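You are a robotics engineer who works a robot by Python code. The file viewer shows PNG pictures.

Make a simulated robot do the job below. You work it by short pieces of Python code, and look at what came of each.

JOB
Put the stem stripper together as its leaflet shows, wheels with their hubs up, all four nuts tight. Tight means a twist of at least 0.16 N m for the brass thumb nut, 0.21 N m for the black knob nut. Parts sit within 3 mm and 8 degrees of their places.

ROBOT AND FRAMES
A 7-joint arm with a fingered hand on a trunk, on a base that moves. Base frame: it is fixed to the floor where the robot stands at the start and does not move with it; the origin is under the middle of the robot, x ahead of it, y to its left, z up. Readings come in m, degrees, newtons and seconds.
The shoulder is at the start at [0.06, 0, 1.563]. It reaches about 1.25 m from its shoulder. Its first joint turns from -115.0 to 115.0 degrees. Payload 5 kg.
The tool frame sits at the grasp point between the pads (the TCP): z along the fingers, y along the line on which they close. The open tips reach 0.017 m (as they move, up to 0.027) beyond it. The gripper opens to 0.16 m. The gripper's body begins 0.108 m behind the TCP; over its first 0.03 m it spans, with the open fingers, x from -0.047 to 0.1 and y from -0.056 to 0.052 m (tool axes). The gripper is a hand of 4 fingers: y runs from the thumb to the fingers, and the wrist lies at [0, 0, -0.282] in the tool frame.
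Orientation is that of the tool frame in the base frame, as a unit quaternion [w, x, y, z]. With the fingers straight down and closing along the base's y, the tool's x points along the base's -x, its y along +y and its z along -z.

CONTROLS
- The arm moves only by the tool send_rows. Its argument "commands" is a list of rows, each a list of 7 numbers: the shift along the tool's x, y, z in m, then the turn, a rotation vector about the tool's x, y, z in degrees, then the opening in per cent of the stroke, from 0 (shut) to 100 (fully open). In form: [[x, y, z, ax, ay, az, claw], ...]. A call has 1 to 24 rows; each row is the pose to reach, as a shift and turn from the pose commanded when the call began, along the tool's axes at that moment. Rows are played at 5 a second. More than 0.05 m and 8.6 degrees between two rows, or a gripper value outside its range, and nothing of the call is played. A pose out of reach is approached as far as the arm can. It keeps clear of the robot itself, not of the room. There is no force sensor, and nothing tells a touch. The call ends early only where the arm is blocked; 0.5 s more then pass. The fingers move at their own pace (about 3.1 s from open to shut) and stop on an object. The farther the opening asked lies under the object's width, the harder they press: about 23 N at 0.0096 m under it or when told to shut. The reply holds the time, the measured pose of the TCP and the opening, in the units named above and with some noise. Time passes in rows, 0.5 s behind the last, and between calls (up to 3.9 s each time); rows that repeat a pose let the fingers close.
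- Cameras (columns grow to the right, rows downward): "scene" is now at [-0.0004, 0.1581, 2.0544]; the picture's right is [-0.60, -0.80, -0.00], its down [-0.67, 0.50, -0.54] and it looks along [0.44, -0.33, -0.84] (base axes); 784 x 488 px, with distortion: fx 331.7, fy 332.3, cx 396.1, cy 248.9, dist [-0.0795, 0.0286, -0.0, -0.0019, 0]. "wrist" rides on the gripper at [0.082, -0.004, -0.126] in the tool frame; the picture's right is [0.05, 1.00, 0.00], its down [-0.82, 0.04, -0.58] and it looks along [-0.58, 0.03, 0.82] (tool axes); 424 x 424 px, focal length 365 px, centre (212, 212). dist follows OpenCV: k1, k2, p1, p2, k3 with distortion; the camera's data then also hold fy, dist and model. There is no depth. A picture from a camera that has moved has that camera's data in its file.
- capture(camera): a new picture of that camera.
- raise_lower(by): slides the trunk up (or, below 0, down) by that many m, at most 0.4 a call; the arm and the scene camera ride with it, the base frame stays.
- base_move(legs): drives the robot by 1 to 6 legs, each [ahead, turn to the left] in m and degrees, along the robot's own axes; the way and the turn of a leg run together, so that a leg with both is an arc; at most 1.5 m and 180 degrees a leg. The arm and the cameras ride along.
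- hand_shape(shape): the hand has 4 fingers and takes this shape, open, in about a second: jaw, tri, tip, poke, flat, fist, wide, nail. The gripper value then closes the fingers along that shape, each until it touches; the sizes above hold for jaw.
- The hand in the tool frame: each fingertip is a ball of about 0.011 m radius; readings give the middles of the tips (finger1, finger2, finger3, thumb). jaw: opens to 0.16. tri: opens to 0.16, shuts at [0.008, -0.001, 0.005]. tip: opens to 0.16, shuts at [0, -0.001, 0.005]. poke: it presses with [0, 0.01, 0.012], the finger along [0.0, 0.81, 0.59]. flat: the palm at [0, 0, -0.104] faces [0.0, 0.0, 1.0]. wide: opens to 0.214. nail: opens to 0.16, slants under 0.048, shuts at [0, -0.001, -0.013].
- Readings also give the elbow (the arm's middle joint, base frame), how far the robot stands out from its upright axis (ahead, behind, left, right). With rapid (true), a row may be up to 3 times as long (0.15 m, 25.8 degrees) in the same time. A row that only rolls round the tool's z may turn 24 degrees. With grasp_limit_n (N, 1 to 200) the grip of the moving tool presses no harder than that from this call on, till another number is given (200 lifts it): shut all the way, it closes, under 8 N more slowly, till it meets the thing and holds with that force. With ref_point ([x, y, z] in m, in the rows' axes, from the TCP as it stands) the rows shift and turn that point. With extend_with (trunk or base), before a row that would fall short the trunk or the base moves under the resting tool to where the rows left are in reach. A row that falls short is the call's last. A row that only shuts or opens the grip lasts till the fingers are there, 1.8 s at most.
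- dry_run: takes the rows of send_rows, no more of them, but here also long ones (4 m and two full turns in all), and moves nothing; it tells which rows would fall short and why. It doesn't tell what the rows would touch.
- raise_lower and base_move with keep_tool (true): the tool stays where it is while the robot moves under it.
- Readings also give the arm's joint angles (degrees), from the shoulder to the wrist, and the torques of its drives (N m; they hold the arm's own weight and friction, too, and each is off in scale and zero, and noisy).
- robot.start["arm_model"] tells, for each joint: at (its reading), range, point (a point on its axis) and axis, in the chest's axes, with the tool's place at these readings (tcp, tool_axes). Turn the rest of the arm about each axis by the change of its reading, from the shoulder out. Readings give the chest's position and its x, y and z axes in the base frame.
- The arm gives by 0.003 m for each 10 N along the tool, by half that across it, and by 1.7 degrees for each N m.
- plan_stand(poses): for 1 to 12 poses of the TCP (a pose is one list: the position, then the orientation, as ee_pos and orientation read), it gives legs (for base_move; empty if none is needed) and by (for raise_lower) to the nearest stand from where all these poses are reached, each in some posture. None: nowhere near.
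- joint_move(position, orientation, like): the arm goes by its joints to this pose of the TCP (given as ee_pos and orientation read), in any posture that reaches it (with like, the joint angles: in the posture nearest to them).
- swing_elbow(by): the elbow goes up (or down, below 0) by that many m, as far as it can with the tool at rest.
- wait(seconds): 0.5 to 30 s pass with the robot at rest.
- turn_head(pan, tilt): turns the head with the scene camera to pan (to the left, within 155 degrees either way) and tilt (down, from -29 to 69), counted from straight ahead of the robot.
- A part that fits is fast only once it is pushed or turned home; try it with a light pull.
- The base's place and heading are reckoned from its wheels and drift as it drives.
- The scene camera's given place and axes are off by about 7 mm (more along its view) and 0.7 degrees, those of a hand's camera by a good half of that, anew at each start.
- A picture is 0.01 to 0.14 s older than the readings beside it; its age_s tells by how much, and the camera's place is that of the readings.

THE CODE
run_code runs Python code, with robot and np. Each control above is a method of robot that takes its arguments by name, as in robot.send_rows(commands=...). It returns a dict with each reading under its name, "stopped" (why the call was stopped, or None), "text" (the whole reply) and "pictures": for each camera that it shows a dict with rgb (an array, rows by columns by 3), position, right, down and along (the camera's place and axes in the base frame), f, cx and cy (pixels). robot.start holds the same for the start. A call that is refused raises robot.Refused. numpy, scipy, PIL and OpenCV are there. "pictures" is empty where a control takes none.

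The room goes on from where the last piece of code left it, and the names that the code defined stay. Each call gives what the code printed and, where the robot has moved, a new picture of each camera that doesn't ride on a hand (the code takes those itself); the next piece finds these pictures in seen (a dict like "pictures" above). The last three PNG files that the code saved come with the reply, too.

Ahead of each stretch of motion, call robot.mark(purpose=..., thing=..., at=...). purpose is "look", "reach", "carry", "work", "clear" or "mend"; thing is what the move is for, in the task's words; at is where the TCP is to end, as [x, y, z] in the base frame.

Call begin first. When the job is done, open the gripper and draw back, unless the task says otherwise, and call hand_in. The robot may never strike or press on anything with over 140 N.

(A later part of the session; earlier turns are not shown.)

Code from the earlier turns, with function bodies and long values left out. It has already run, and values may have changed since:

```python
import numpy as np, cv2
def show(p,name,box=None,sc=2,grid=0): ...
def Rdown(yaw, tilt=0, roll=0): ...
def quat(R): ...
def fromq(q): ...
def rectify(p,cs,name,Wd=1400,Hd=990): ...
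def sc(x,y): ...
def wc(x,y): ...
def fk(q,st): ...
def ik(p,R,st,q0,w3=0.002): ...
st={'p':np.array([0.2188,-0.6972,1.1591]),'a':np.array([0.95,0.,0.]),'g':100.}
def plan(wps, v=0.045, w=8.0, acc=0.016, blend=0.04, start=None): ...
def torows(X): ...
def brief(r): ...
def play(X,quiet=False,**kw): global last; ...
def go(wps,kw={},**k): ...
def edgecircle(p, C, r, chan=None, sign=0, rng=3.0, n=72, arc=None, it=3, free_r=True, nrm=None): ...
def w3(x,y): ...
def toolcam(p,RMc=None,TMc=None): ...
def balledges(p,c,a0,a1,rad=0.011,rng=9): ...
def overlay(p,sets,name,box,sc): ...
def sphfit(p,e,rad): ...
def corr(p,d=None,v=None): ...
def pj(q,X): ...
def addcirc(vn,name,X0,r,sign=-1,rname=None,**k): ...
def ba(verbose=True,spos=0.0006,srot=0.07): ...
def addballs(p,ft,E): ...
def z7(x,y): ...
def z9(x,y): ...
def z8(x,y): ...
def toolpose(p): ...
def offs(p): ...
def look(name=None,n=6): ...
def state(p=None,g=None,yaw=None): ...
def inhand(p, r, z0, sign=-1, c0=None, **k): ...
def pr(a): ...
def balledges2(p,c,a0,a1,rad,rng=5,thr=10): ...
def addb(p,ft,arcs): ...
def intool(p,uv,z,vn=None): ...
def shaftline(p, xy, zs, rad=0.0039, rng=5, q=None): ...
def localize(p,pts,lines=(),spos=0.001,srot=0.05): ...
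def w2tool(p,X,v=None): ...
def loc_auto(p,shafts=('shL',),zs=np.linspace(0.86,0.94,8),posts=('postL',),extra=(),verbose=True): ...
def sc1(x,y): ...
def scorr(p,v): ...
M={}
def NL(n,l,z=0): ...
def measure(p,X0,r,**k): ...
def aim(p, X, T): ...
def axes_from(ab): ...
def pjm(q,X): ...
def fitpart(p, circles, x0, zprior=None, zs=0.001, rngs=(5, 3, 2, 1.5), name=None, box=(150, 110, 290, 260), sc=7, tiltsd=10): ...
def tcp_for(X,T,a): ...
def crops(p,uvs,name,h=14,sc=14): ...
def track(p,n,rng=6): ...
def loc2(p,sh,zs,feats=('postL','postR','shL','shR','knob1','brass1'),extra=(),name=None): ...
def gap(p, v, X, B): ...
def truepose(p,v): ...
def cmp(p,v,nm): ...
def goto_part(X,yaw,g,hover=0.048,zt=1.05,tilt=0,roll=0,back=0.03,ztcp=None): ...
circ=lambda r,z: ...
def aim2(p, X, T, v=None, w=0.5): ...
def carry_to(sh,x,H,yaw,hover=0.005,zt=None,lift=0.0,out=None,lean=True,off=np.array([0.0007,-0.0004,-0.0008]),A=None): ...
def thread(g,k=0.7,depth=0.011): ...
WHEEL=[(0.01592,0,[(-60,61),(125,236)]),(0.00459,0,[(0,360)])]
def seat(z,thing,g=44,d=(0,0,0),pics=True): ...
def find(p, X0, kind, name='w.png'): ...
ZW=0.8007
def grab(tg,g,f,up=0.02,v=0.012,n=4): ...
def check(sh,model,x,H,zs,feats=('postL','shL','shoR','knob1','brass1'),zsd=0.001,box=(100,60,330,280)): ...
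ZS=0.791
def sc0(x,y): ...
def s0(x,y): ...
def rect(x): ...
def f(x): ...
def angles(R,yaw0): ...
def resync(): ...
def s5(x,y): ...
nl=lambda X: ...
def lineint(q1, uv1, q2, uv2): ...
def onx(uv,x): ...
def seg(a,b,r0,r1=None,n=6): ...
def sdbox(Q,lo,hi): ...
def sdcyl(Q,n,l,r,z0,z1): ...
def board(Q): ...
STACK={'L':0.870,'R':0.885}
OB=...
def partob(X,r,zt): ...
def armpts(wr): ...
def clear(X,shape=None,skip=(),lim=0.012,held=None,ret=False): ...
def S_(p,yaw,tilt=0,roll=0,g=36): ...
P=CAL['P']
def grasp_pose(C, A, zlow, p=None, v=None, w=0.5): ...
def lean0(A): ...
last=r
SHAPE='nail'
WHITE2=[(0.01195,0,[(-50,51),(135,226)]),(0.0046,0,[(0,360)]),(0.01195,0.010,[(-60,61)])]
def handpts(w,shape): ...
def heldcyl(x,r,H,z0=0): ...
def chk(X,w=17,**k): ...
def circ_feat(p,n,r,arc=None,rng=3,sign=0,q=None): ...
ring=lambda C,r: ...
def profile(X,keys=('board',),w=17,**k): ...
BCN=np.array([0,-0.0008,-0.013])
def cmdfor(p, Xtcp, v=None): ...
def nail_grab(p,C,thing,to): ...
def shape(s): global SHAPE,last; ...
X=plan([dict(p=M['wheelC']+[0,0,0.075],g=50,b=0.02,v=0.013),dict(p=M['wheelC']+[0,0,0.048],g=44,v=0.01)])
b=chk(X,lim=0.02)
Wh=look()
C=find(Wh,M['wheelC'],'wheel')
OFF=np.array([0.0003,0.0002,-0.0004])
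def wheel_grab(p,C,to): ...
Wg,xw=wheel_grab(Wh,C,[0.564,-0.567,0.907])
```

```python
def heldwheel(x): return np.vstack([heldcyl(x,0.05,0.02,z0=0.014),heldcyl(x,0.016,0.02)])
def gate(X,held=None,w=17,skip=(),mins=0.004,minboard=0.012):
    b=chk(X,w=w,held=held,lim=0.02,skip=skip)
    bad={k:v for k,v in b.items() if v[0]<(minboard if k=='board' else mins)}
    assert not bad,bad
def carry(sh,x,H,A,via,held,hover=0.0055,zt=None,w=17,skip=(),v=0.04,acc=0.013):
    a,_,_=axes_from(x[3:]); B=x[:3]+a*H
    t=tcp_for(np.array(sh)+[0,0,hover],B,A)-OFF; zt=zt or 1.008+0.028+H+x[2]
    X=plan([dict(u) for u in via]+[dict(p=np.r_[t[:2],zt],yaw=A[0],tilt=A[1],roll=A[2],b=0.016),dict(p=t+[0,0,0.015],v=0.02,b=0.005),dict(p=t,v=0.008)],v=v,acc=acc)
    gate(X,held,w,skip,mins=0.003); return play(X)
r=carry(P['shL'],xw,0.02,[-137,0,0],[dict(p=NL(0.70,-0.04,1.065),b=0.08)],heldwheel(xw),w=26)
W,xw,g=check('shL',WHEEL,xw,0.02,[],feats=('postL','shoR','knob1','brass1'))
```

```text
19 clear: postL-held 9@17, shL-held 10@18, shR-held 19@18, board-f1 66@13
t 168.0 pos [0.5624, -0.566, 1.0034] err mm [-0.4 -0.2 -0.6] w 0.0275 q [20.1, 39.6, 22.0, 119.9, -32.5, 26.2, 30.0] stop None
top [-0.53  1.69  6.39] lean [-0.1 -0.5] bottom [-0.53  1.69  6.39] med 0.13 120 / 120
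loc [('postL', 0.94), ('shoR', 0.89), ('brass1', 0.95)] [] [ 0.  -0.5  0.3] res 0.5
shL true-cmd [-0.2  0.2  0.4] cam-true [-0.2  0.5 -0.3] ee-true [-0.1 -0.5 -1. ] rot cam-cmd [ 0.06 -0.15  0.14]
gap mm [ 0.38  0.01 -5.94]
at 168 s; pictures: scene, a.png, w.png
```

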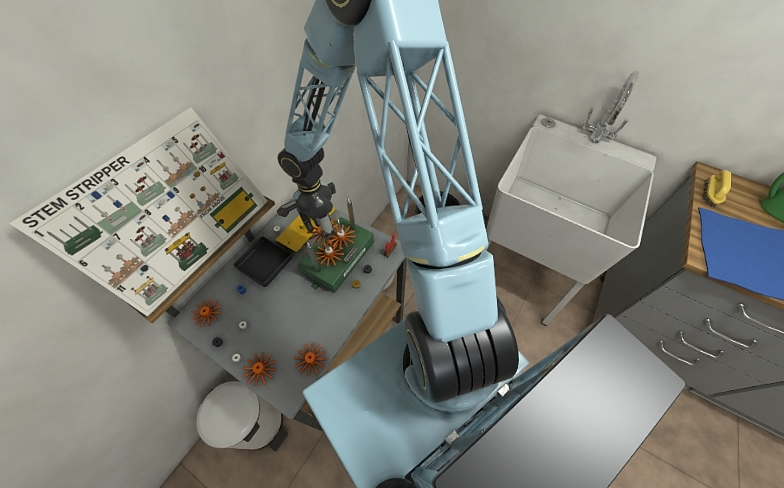

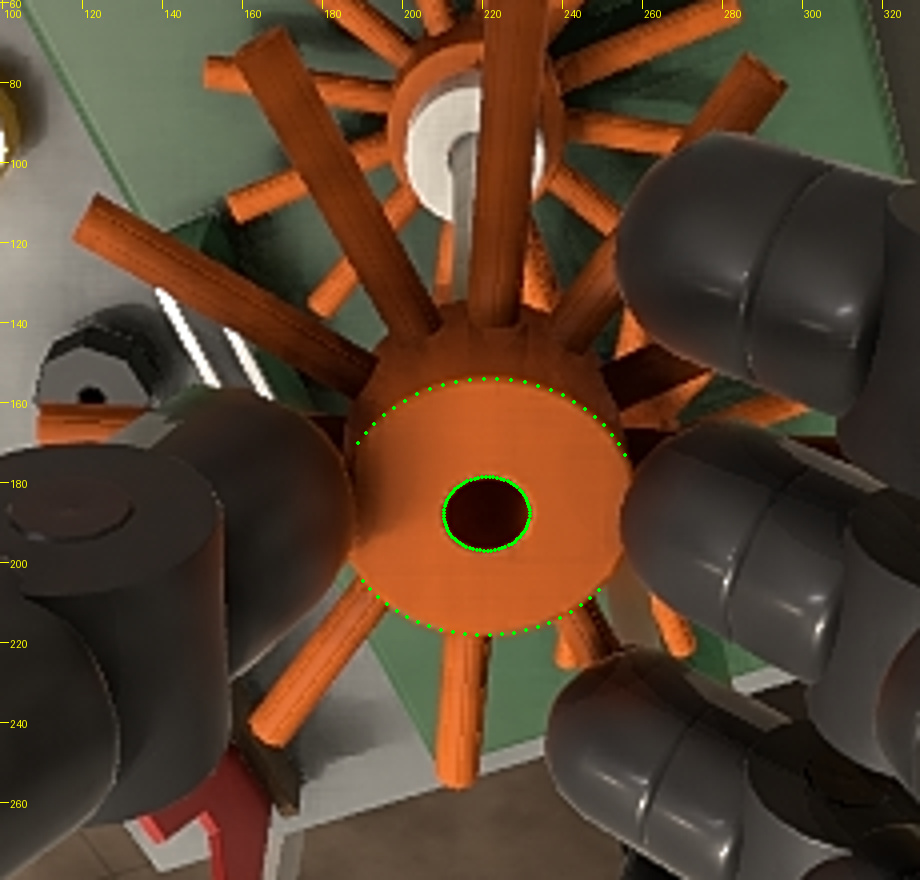

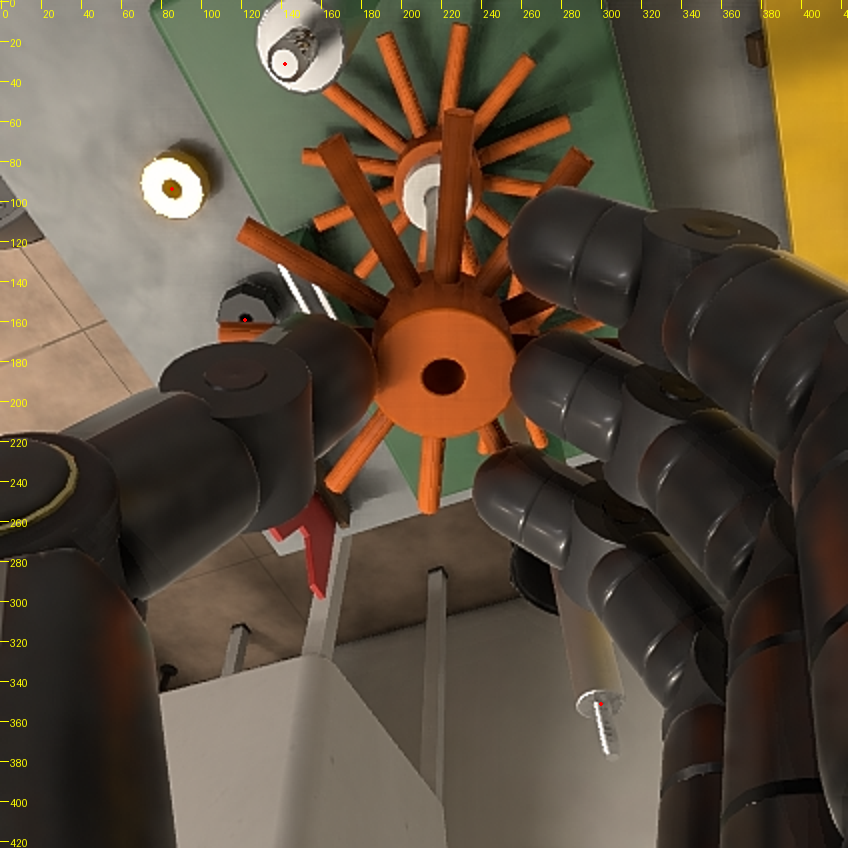

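```python
def thread_ok(g,model,x,k=0.6,depth=0.011):
    thread(g,k,depth); W=look(); x2,_=fitpart(W,model,x,zprior=x[2],zs=0.003,name='a.png',box=(120,100,320,280),sc=4)
    tc=corr(toolcam(W)); d=np.linalg.norm(pj(tc,x2[:3])-pj(tc,x[:3])); e=last['ee_pos'][2]-st['p'][2]; print('moved px',round(d,1),'z err',round(e*1000,1))
    assert d<3.5 and e<0.0025 and np.degrees(np.abs(x2[3:]-x[3:])).max()<6
    return x2
thread_ok(g,WHEEL,xw)
Wa,Wb=seat(0.9075,'wheel'); STACK['L']=0.900
def fetch(C,A,g,via,thing,hover=0.048,zt=1.045,skip=(),gz=0.005):
    X=plan([dict(p=np.r_[st['p'][:2],zt],b=0.018)]+[dict(u) for u in via]+[dict(p=C+[0,0,hover+0.02],yaw=A[0],tilt=A[1],roll=A[2],g=g,b=0.02),dict(p=C+[0,0,hover],v=0.015)])
    gate(X,skip=skip+('stackL','stackR'),mins=0.003)
    robot.mark(purpose='reach',thing=thing,at=[float(C[0]),float(C[1]),float(C[2]+gz)]); play(X); return look()
M['wheelD']=np.r_[M['wheelD'][:2],ZW]
Wh=fetch(M['wheelD'],[-111.5,0,0],44,[dict(p=NL(0.60,-0.06,1.03),yaw=-111.5,b=0.08)],'wheel'); C=find(Wh,M['wheelD'],'wheel')
```

```text
t 169.5 pos [0.5641, -0.5672, 0.9867] err mm [ 1.1 -1.4 -0.4] w 0.0275 q [18.8, 41.3, 20.4, 119.7, -33.4, 24.5, 30.9] stop None
top [-0.77  1.71  6.81] lean [-0.6 -0.7] bottom [-0.77  1.71  6.81] med 0.12 119 / 120
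moved px 0.0 z err -0.4
t 171.8 pos [0.5635, -0.5676, 0.9064] err mm [ 0.5 -1.8 -1.1] w 0.0275 q [14.4, 49.4, 14.7, 117.6, -39.0, 17.6, 36.1] stop None
t 173.5 pos [0.5634, -0.5678, 0.906] err mm [ 0.4 -2.  -1.5] w 0.0449 q [14.3, 49.4, 14.6, 117.6, -39.0, 17.6, 36.1] stop None
16 clear: shL-f2 17@0, postL-f2 18@5, shR-f3 20@0, board-f1 63@3
t 177.8 pos [0.5399, -0.2283, 0.8483] err mm [-0.9 -0.4 -0.4] w 0.0444 q [-46.6, 54.0, -11.8, 139.2, -38.0, -15.7, 54.1] stop None
found [ 0.54   -0.2283  0.8007] from map [-0.8 -0.4  0. ] r 4.56 15.94 rim-bore [-0.02  0.12  0.  ]
at 178 s; pictures: scene, a.png, b.png, w.png
```

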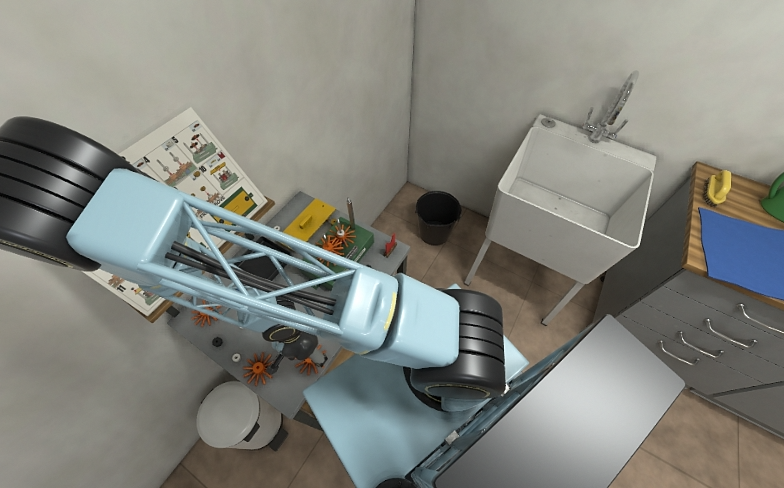

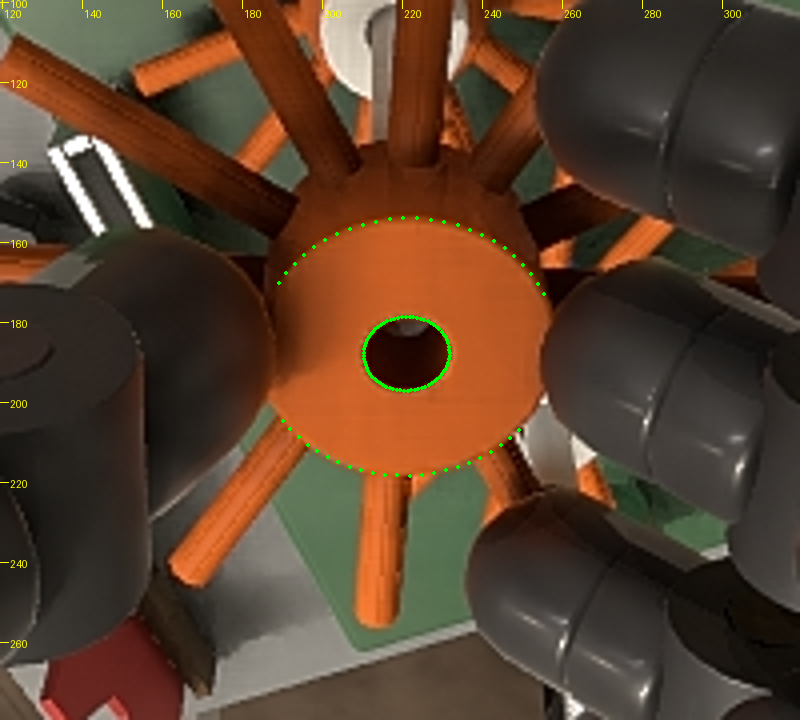

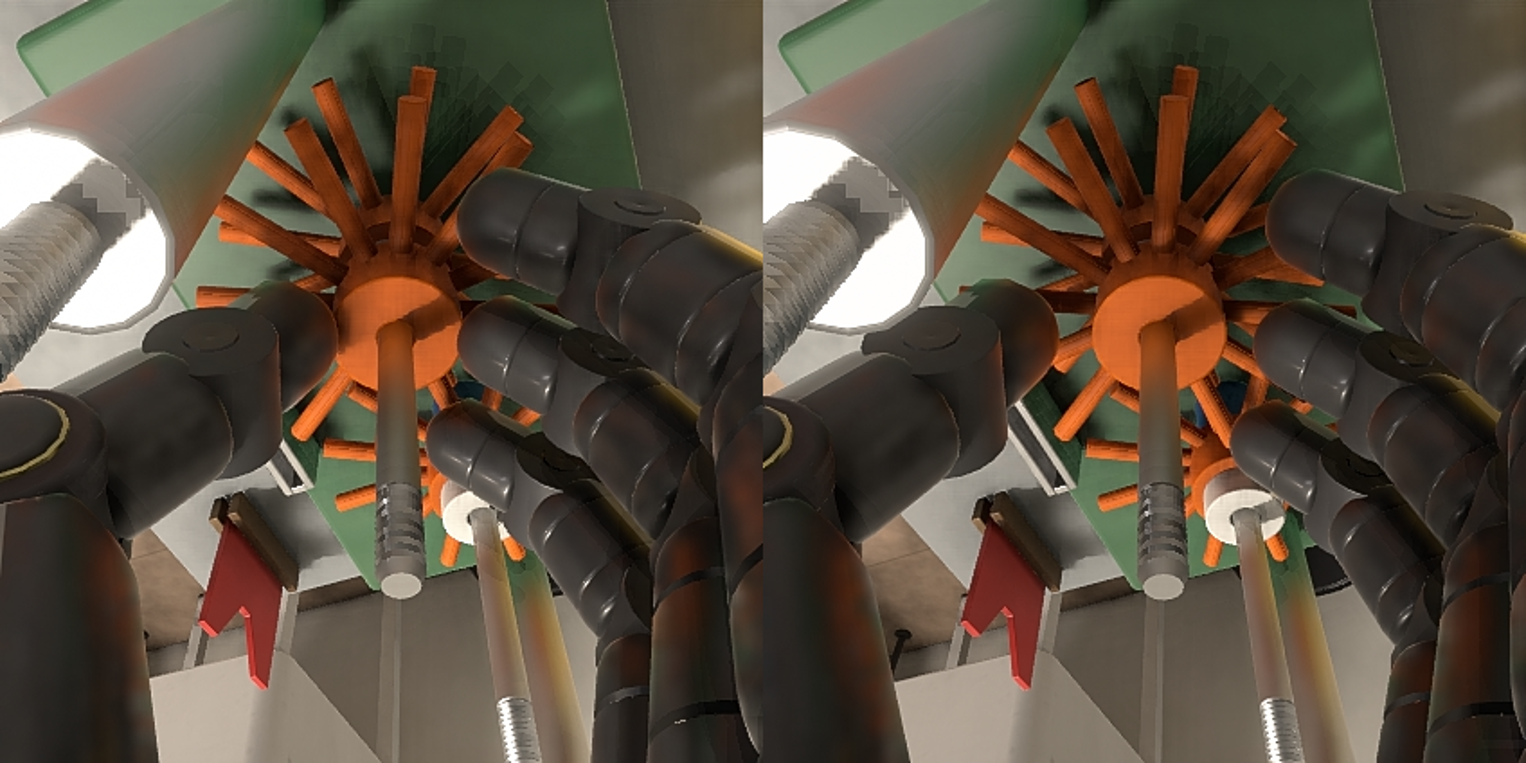

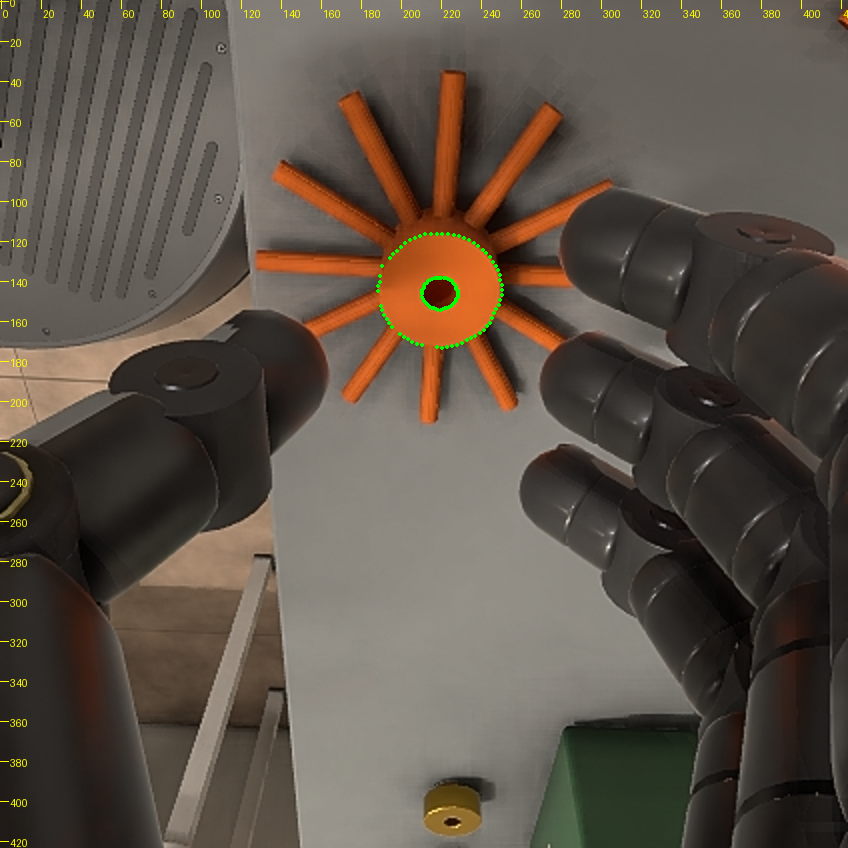

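```python
Wg,xw=wheel_grab(Wh,C,[0.5375,-0.6336,0.922]); OB.pop('wheelD')
assert xw[2]<0.008 and abs(xw[0])<0.003 and np.degrees(np.abs(xw[3:])).max()<3 and last['grip_width']>0.023
r=carry(P['shR'],xw,0.02,[-111.5,0,0],[dict(p=NL(0.61,-0.06,1.065),b=0.09)],heldwheel(xw),w=26)
W,xw,g=check('shR',WHEEL,xw,0.02,[],feats=('shoR','knob1'))
```

```text
n 0.5871 l -0.0145 z 0.8059
t 180.4 pos [0.5415, -0.2269, 0.807] err mm [0.7 2.1 1.1] w 0.0284 q [-47.9, 60.1, -12.5, 136.2, -35.3, -19.0, 53.0] stop None
[[0.0305, 0.0237, 0.0056], [-0.0006, 0.0261, 0.0064], [-0.0298, 0.024, 0.0063], [0.0, -0.0258, 0.0037]]
top [-1.6   0.78  5.97] lean [ 0.2 -0.1] bottom [-1.6   0.78  5.97] med 0.1 119 / 120
t 181.4 pos [0.5401, -0.2286, 0.8265] err mm [-0.7  0.4  0.6] w 0.0262 q [-47.1, 57.3, -12.1, 137.6, -36.0, -17.4, 52.8] stop None
[[0.03, 0.0223, 0.0069], [-0.0001, 0.0255, 0.0063], [-0.0299, 0.0217, 0.0062], [0.0, -0.0258, 0.0037]]
top [-1.73  0.83  6.68] lean [ 0.5 -1.1] bottom [-1.73  0.83  6.68] med 0.11 119 / 120
21 clear: postR-held 9@19, shR-held 10@20, shL-held 20@20, board-f1 91@14
t 186.1 pos [0.5368, -0.6333, 1.0035] err mm [-0.4 -1.  -1.2] w 0.0236 q [20.4, 40.4, 15.0, 114.9, -21.3, 27.4, -12.2] stop None
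top [-2.14  0.93  8.12] lean [ 0.3 -0.5] bottom [-2.14  0.93  8.12] med 0.11 116 / 120
loc [('shoR', 0.86), ('knob1', 0.95)] [] [ 0.2  0.3 -1.1] res 0.4
shR true-cmd [ 0.4 -0.1 -0.6] cam-true [-0.1 -0.3  1.2] ee-true [-0.3 -1.  -0.6] rot cam-cmd [0.09 0.13 0.12]
gap mm [-0.04  0.92 -3.84]
at 186 s; pictures: scene, a.png, w.png
```

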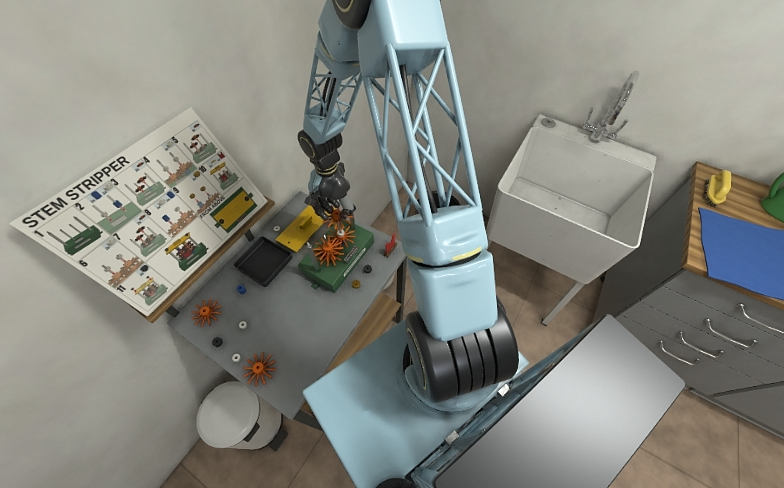

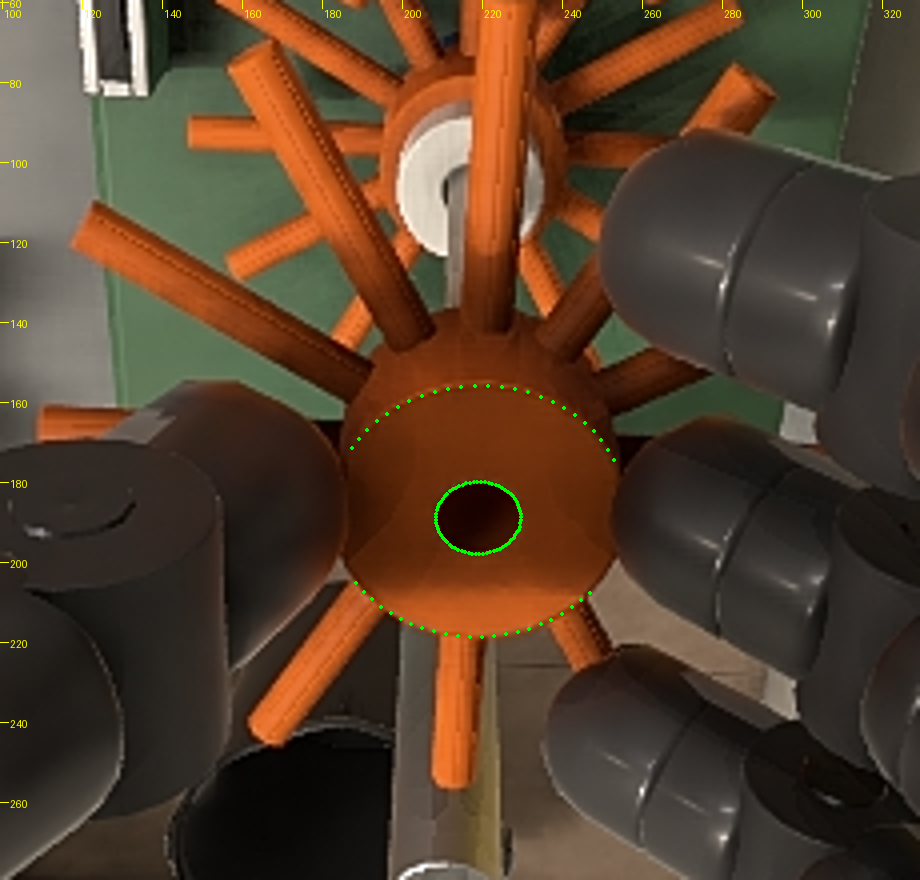

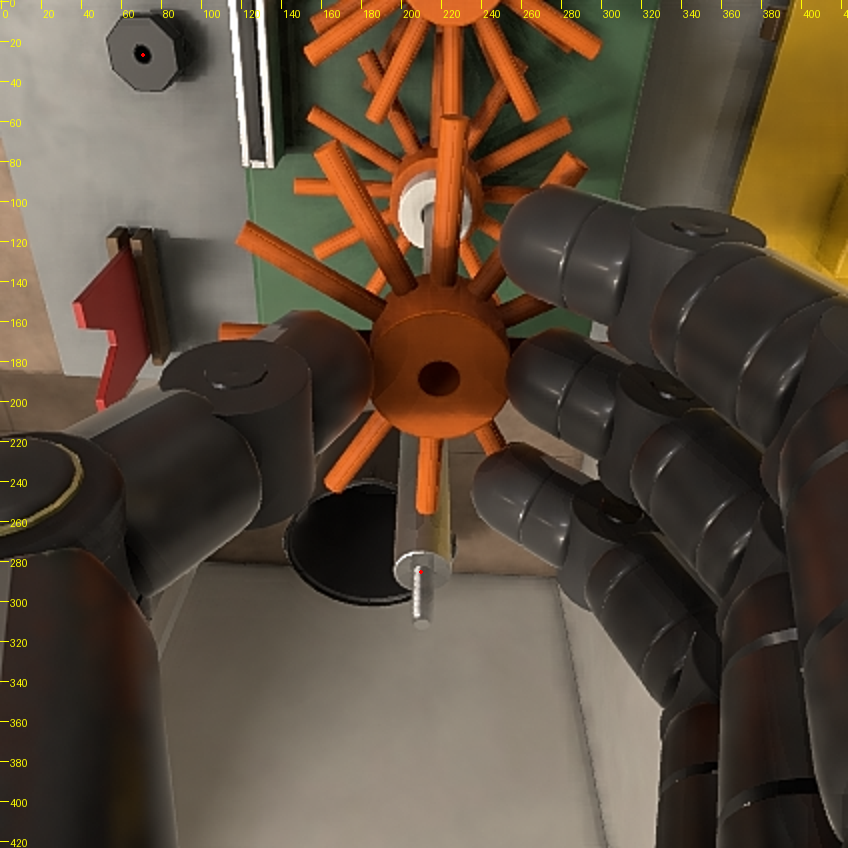

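```python
thread_ok(g,WHEEL,xw)
Wa,Wb=seat(0.924,'wheel'); STACK['R']=0.915
M['white4']=NL(0.8405,0.017,ZS); A4=[-201.5,-9,1.5]
robot.mark(purpose='reach',thing='white spacer',at=[float(M['white4'][0]),float(M['white4'][1]),0.781])
X=plan([dict(p=np.r_[st['p'][:2],1.045],b=0.018),dict(p=NL(0.69,-0.15,1.045),yaw=-165,b=0.08),dict(p=NL(0.71,0.0,0.95),yaw=A4[0])])
gate(X,skip=('stackL','stackR')); r=play(X)
b=clear(state(g=160),'tip',ret=True); print({k:round(v[0],3) for k,v in b.items() if v[0]<0.06}); assert min(v[0] for v in b.values())>0.02
shape('nail')
t4=M['white4']-Rdown(*A4)@BCN
X=plan([dict(p=NL(0.76,0.015,0.865),tilt=A4[1],roll=A4[2],b=0.04,v=0.022),dict(p=np.r_[t4[:2],0.845],b=0.015,v=0.018),dict(p=np.r_[t4[:2],0.825],v=0.010)]); X[:,6]=34/1.6
Xw=X.copy(); Xw[:,6]=np.maximum(34/1.6,100-6.4*np.arange(len(X))); gate(Xw); gate(X)
clear(S_(np.r_[t4[:2],0.781],*A4,g=34),skip=('white4',),lim=0.02);clear(S_(np.r_[t4[:2],0.781],*A4,g=17),skip=('white4',),lim=0.02)
r=play(X); print(r['fingertips'])
Wh=look(); C=find(Wh,M['white4'],'white')
```

```text
t 188.3 pos [0.5373, -0.6321, 0.9906] err mm [ 0.1 -0.4  0.7] w 0.0236 q [19.6, 41.7, 14.2, 114.8, -21.7, 26.0, -11.7] stop None
top [-2.36  0.96  8.49] lean [-0.1 -0.6] bottom [-2.36  0.96  8.49] med 0.11 117 / 120
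moved px 0.0 z err 0.7
t 190.3 pos [0.5382, -0.6322, 0.9226] err mm [ 1.  -0.5 -1.4] w 0.0236 q [17.0, 48.4, 10.8, 113.2, -23.3, 20.6, -10.2] stop None
t 191.6 pos [0.5382, -0.6322, 0.9229] err mm [ 1.  -0.5 -1.1] w 0.045 q [17.0, 48.3, 10.8, 113.3, -23.3, 20.5, -10.2] stop None
16 clear: shR-f2 17@0, board-cam 51@15
t 196.1 pos [0.6618, -0.2606, 0.9483] err mm [ 1.3 -0.  -1.7] w 0.0447 q [-38.3, 41.0, -5.9, 127.3, 18.2, 12.4, 83.7] stop None
{'board': np.float64(0.051)}
11 clear: board-neck 14@10
11 clear: board-neck 14@10
clear: table-f3 -2@0, tray-f1 0@0, board-neck 13@0, knob2-th 19@0
clear: table-f3 -16@0, tray-f1 0@0, board-neck 13@0
t 199.7 pos [0.7881, -0.2944, 0.8261] err mm [-1.5  0.   1.1] w 0.0406 q [-38.2, 58.9, -5.5, 109.5, 21.0, 3.6, 82.5] stop None
[[0.0301, 0.1239, -0.0136], [-0.0003, 0.0237, -0.0121], [-0.0294, 0.1217, -0.0125], [-0.0001, -0.0346, -0.0104]]
found [ 0.7923 -0.2915  0.791 ] from map [4.2 1.1 0. ] r 4.56 11.91 rim-bore [ 0.04 -0.04  0.  ]
at 200 s; pictures: scene, a.png, b.png, w.png
```

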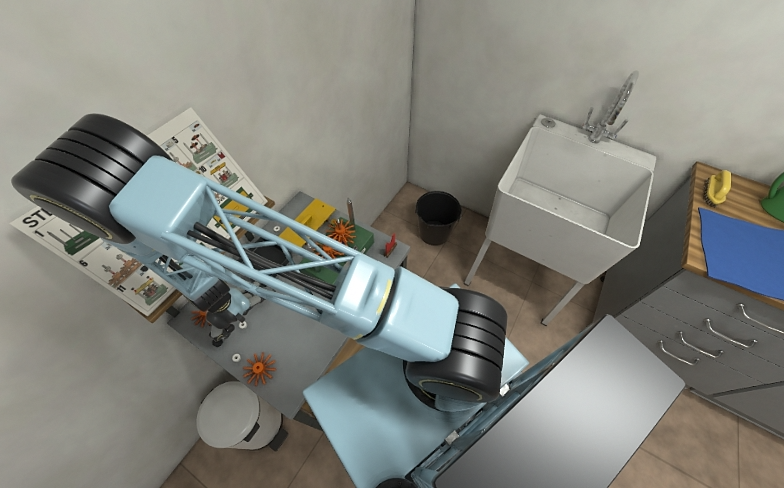

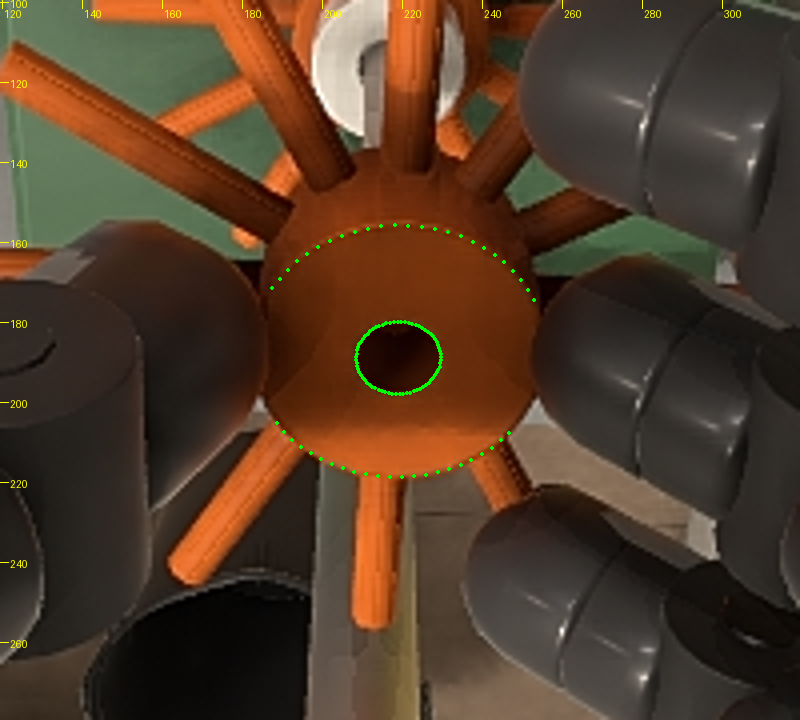

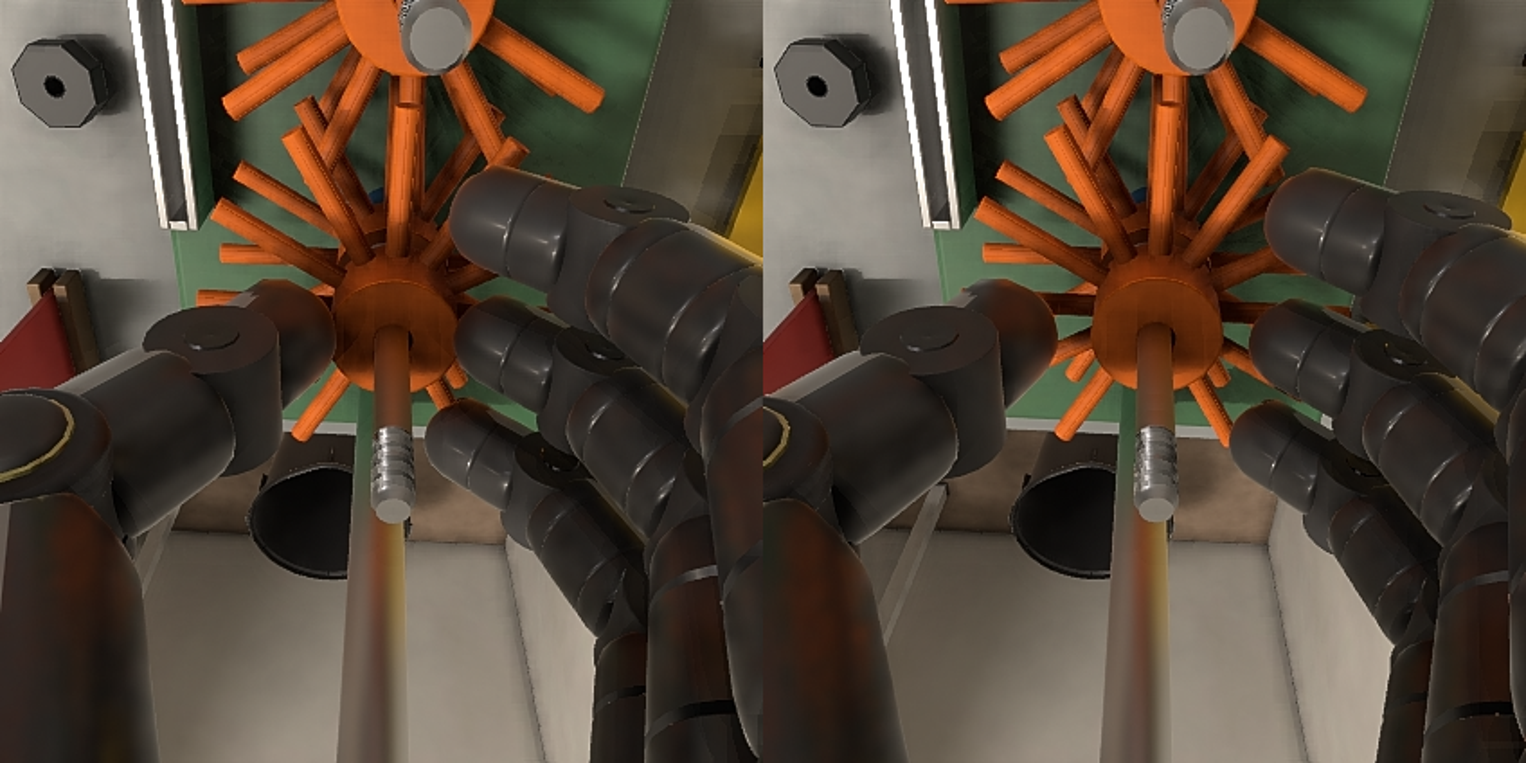

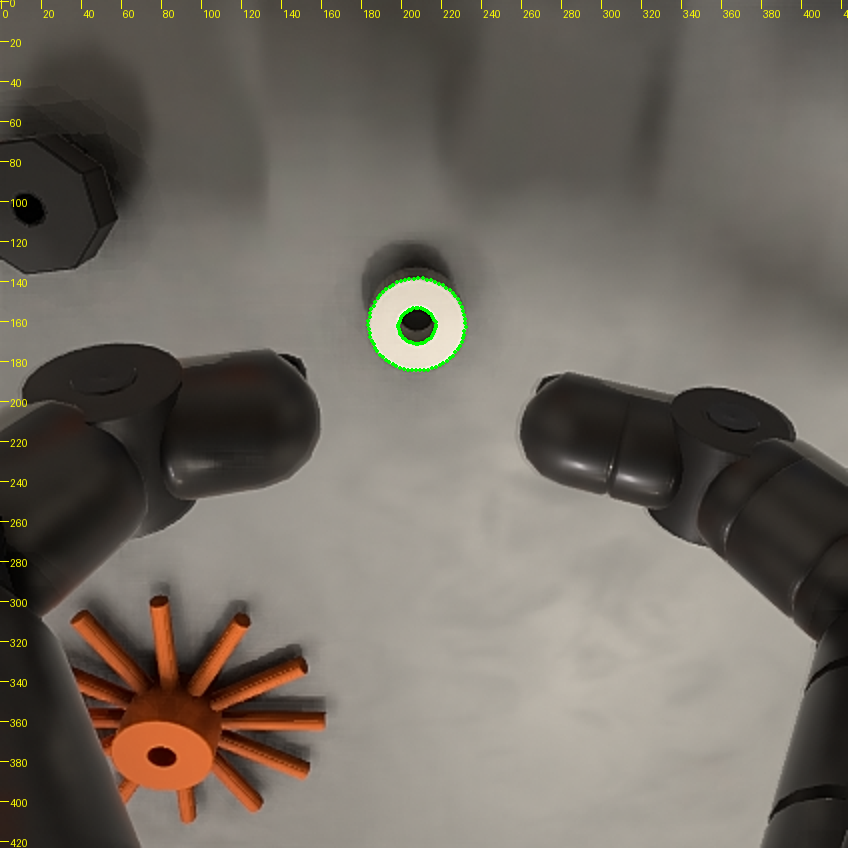

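```python
print(offs(Wh))
def nail_grab(p,C,thing,to,A=None,dx=0.0,skip=()):
    A=st['a'] if A is None else A; R=Rdown(*A)
    T=C-R@(BCN+[dx,0,0]); T[2]=C[2]-0.0112; tg=cmdfor(p,T); tg[2]=0.3*tg[2]+0.7*(0.7798-OFF[2]); print(nl(tg))
    X=plan([dict(p=tg+[0,0,0.02],yaw=A[0],tilt=A[1],roll=A[2],v=0.014,b=0.005),dict(p=tg+[0,0,0.005],v=0.01,b=0.002),dict(p=tg,v=0.004)],acc=0.008)
    gate(X,skip=('table',)+skip,minboard=0.008,mins=0.002)
    Y=np.repeat(X[-1:],6,0); Y[:,6]=0; Y[:,2]-=[0,0.0008,0.0016,0.002,0.002,0.002]
    r=play(np.vstack([X,Y]),grasp_limit_n=5); print(r['fingertips']); W0_=look()
    x0,_=fitpart(W0_,WHITE2,[0,-0.001,-0.0095]+lean0(st['a']),zprior=-0.0095,name='b.png',box=(150,140,280,270),sc=5)
    robot.mark(purpose='carry',thing=thing,at=list(map(float,to)))
    r=go([dict(d=[0,0,0.03],v=0.008)],acc=0.008); print(r['fingertips']); W=look()
    x,a=fitpart(W,WHITE2,x0,zprior=-0.0095,zs=0.0005,name='a.png',box=(150,140,280,270),sc=5); return W,x
Wg,xs=nail_grab(Wh,C,'white spacer',[0.564,-0.567,0.902],A=[-209,-9.5,1.5],dx=0.0005,skip=('white4',))
```

```text
(array([-0.0003,  0.0005,  0.0012]), array([ 0.2116, -0.0265, -0.0101]))
n 0.8453 l 0.0177 z 0.7800
7 clear: tray-f1 7@5, board-neck 11@5, knob2-th 11@6
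t 203.8 pos [0.7935, -0.2938, 0.7805] err mm [ 0.7 -0.1  2.5] w 0.0173 q [-41.1, 64.4, -7.6, 105.9, 26.2, 2.5, 87.2] stop None
[[0.0295, 0.1045, -0.0003], [0.0001, 0.0171, -0.0119], [-0.0302, 0.1166, -0.0091], [-0.0004, -0.0229, -0.0139]]
top [ -0.18  -2.23 -10.64] lean [-8.5 -2.4] bottom [-1.65 -2.64 -0.76] med 0.11 137 / 137
t 205.2 pos [0.7926, -0.2952, 0.8065] err mm [-0.2 -1.5 -1.5] w 0.0171 q [-39.8, 61.1, -6.8, 107.9, 25.9, 3.0, 86.4] stop None
[[0.0291, 0.0992, 0.0023], [0.0001, 0.0171, -0.0119], [-0.0301, 0.1008, 0.0017], [-0.0004, -0.0229, -0.0139]]
top [-0.84 -2.19 -9.61] lean [-8.9 -2. ] bottom [-2.39 -2.54  0.26] med 0.2 137 / 137
at 205 s; pictures: scene, b.png, a.png
```

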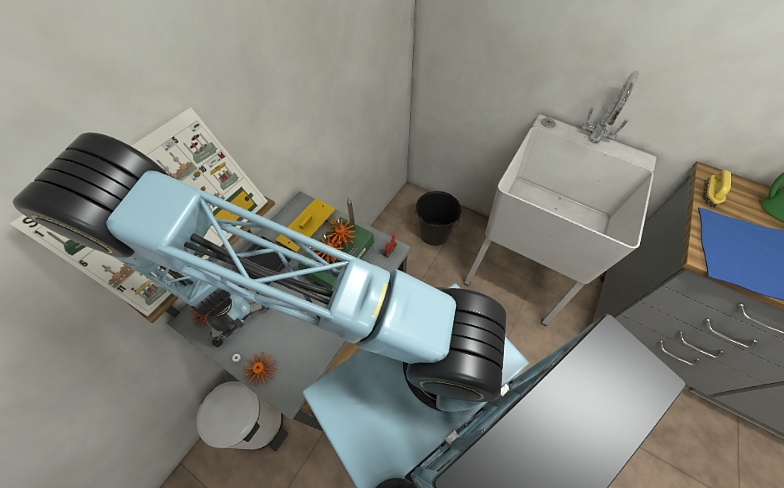

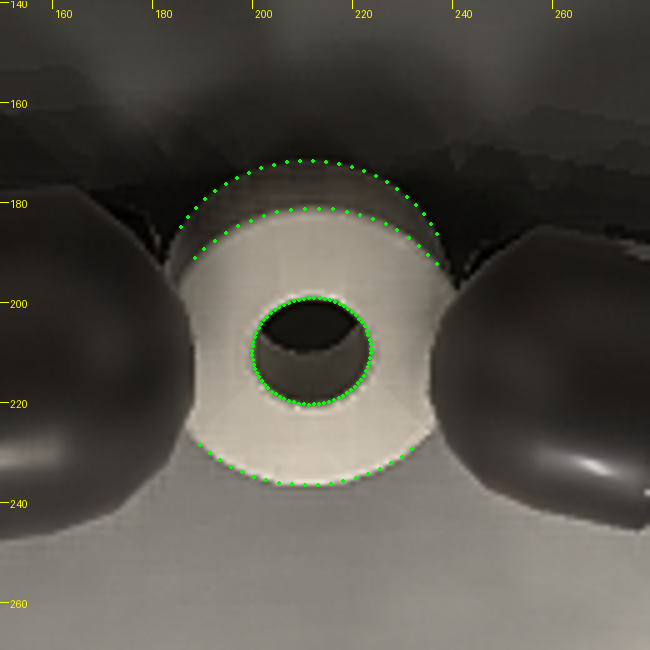

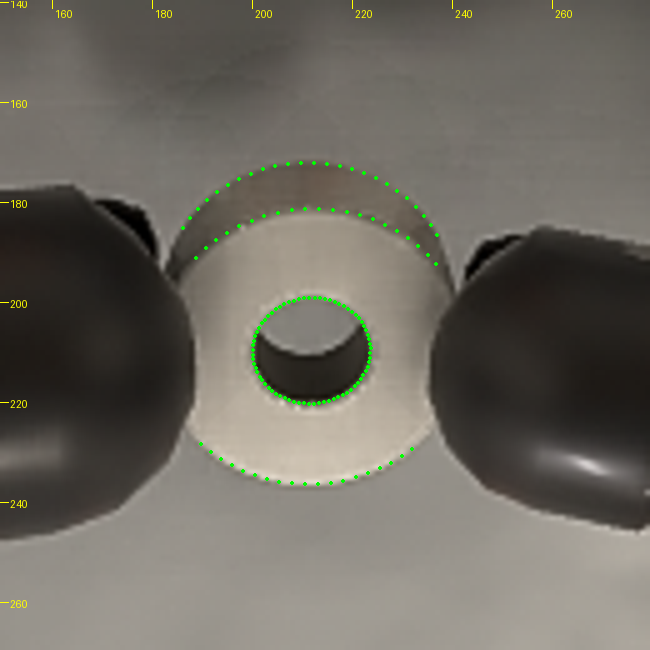

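```python
OB.pop('white4'); xs[:3]=[-0.0005,-0.0022,-0.0102]
via=[dict(p=NL(0.765,0.012,0.86),b=0.04,v=0.03),dict(p=NL(0.70,-0.04,1.05),yaw=-195,b=0.07),dict(p=NL(0.70,-0.25,1.05),yaw=-155,b=0.04)]
r=carry(P['shL'],xs,0.01,[-137,-9,2],via,heldcyl(xs,0.012,0.01),zt=1.035,acc=0.012)
W,xs,g=check('shL',WHITE2,xs,0.01,np.linspace(0.915,0.945,6),feats=('postL','shoR','knob1','brass1','shR'),box=(130,130,300,290),zsd=0.0003)
```

```text
22 clear: shL-held 8@21, table-f3 17@0, board-neck 21@0
t 210.1 pos [0.5667, -0.5684, 0.9774] err mm [-0.  -0.7 -0.6] w 0.0173 q [13.6, 40.8, 8.7, 120.2, 11.7, 18.3, -15.3] stop None
top [ -0.09  -2.29 -10.2 ] lean [-8.6 -1.7] bottom [-1.59 -2.58 -0.32] med 0.11 135 / 137
loc [('postL', 0.83), ('brass1', 0.95)] [5] [-1.  -0.9  0.2] res 1.1
shL true-cmd [-0.1  0.2 -0.9] cam-true [ 0.5  1.3 -0.3] ee-true [ 0.4 -0.9  0.2] rot cam-cmd [ 0.11 -0.17  0.19]
gap mm [ 0.01 -0.38 -5.06]
at 210 s; pictures: scene, a.png, w.png
```

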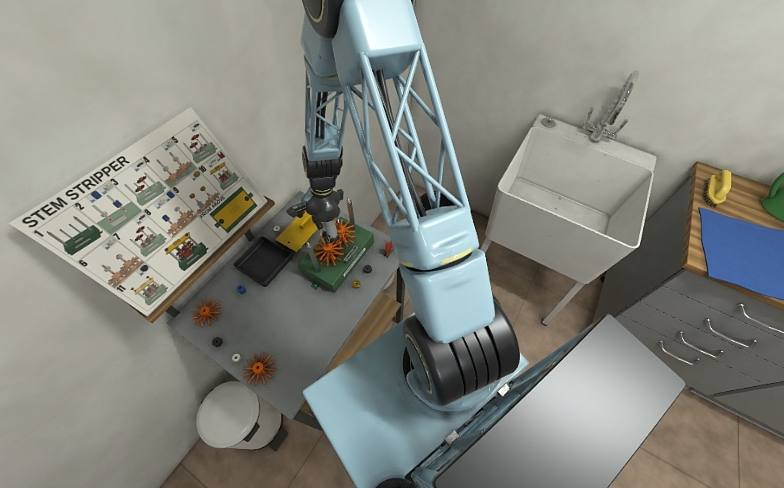

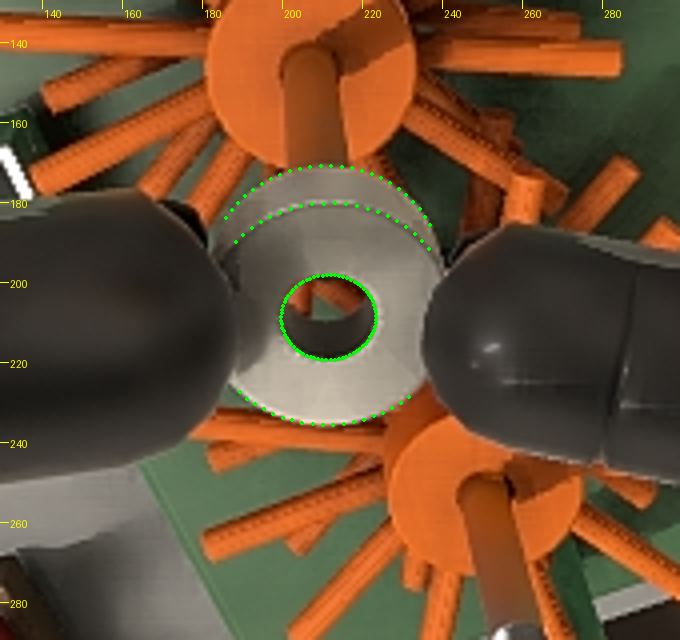

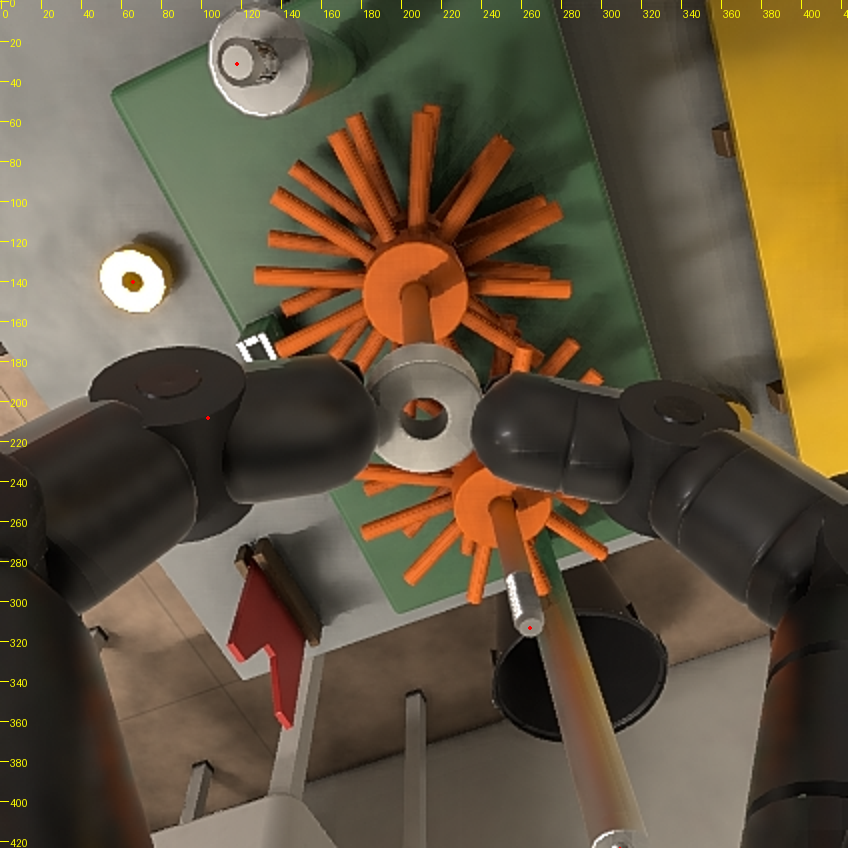

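```python
clear(state(np.r_[st['p'][:2],0.902],34),lim=0.015)
thread_ok(g,WHITE2,xs,depth=0.012)
Wa,Wb=seat(0.9025,'white spacer',g=34); STACK['L']=0.910
M['white5']=NL(0.7825,0.108,ZS); A5=[-21.5,0,1.5]
t5=M['white5']-Rdown(*A5)@BCN; t5[2]=ZS
clear(S_(np.r_[t5[:2],0.781],*A5,g=34),skip=('white5',),lim=0.02)
Wh=fetch(t5,A5,34,[dict(p=NL(0.675,-0.27,1.035),yaw=-125,b=0.04),dict(p=NL(0.69,0.05,1.0),yaw=-50,tilt=0,b=0.08),dict(p=NL(0.76,0.105,0.89),yaw=-21.5,b=0.04)],'white spacer',hover=0.034,zt=1.025,gz=-0.01)
C=find(Wh,M['white5'],'white'); print(offs(Wh))
```

```text
clear: stackL-th 6@0, stackR-f2 9@0, shL-th 12@0, board-palm 87@0
t 211.7 pos [0.5671, -0.5691, 0.9607] err mm [ 0.4 -1.2 -0.3] w 0.0161 q [13.8, 42.6, 8.8, 119.8, 11.6, 16.9, -15.6] stop None
top [-0.8  -1.98 -7.88] lean [ -7.3 -12. ] bottom [-2.06 -4.06  1.82] med 0.21 134 / 137
moved px 2.0 z err -0.3
Traceback (most recent call last):
  File "code94", line 3, in <module>
    thread_ok(g,WHITE2,xs,depth=0.012)
    ~~~~~~~~~^^^^^^^^^^^^^^^^^^^^^^^^^
  File "code89", line 5, in thread_ok
    assert d<3.5 and e<0.0025 and np.degrees(np.abs(x2[3:]-x[3:])).max()<6
           ^^^^^^^^^^^^^^^^^^^^^^^^^^^^^^^^^^^^^^^^^^^^^^^^^^^^^^^^^^^^^^^
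AssertionError
at 212 s; pictures: scene, a.png
```

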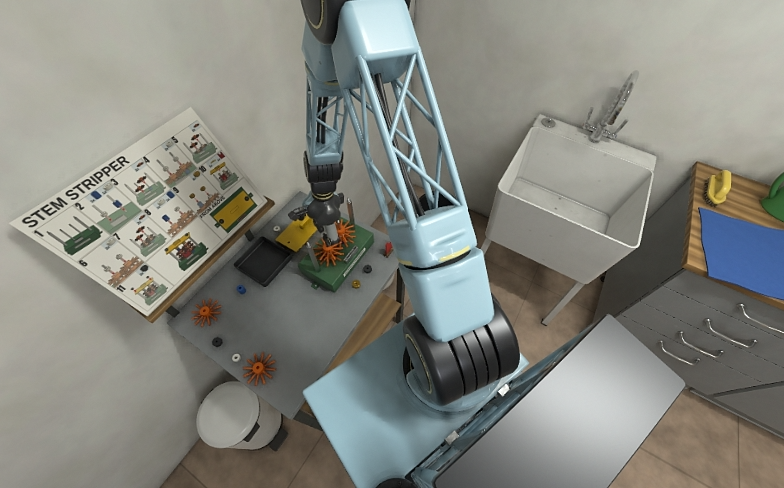

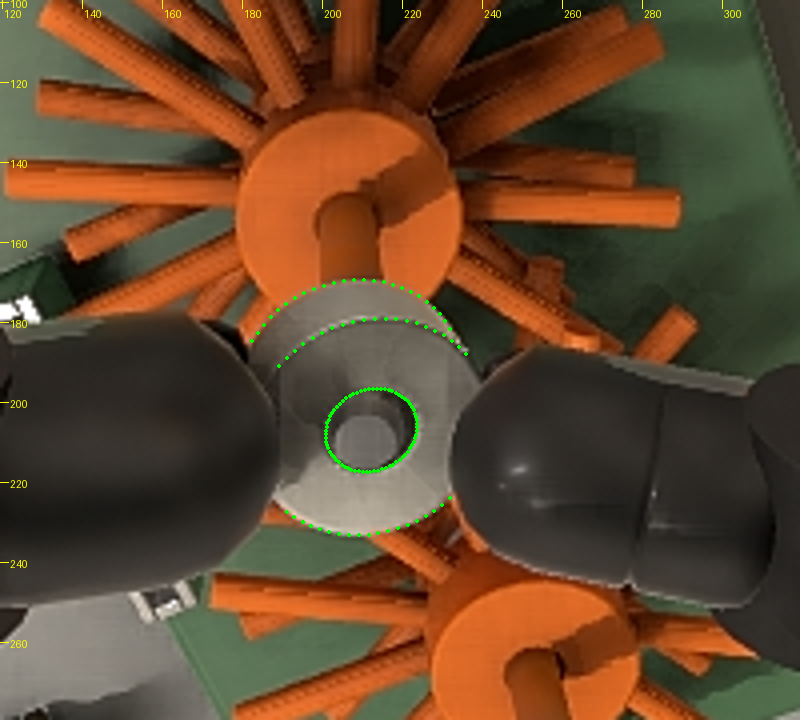

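```python
r=go([dict(d=st['R']@np.array([0,-0.0008,0])+[0,0,-0.003],v=0.003,b=0.001),dict(d=[0,0,-0.017],v=0.006)]); print(r['fingertips'])
W=look(); show(W,'a.png',(130,130,300,290),6,20)
```

```text
t 212.8 pos [0.5666, -0.5684, 0.9419] err mm [ 0.4 -1.1  0.9] w 0.0163 q [13.9, 44.9, 9.0, 119.3, 11.6, 15.1, -15.9] stop None
[[0.0291, 0.0992, 0.0023], [0.0, 0.0154, -0.0135], [-0.0301, 0.1008, 0.0017], [-0.0004, -0.0229, -0.0139]]
at 213 s; pictures: scene, a.png
```

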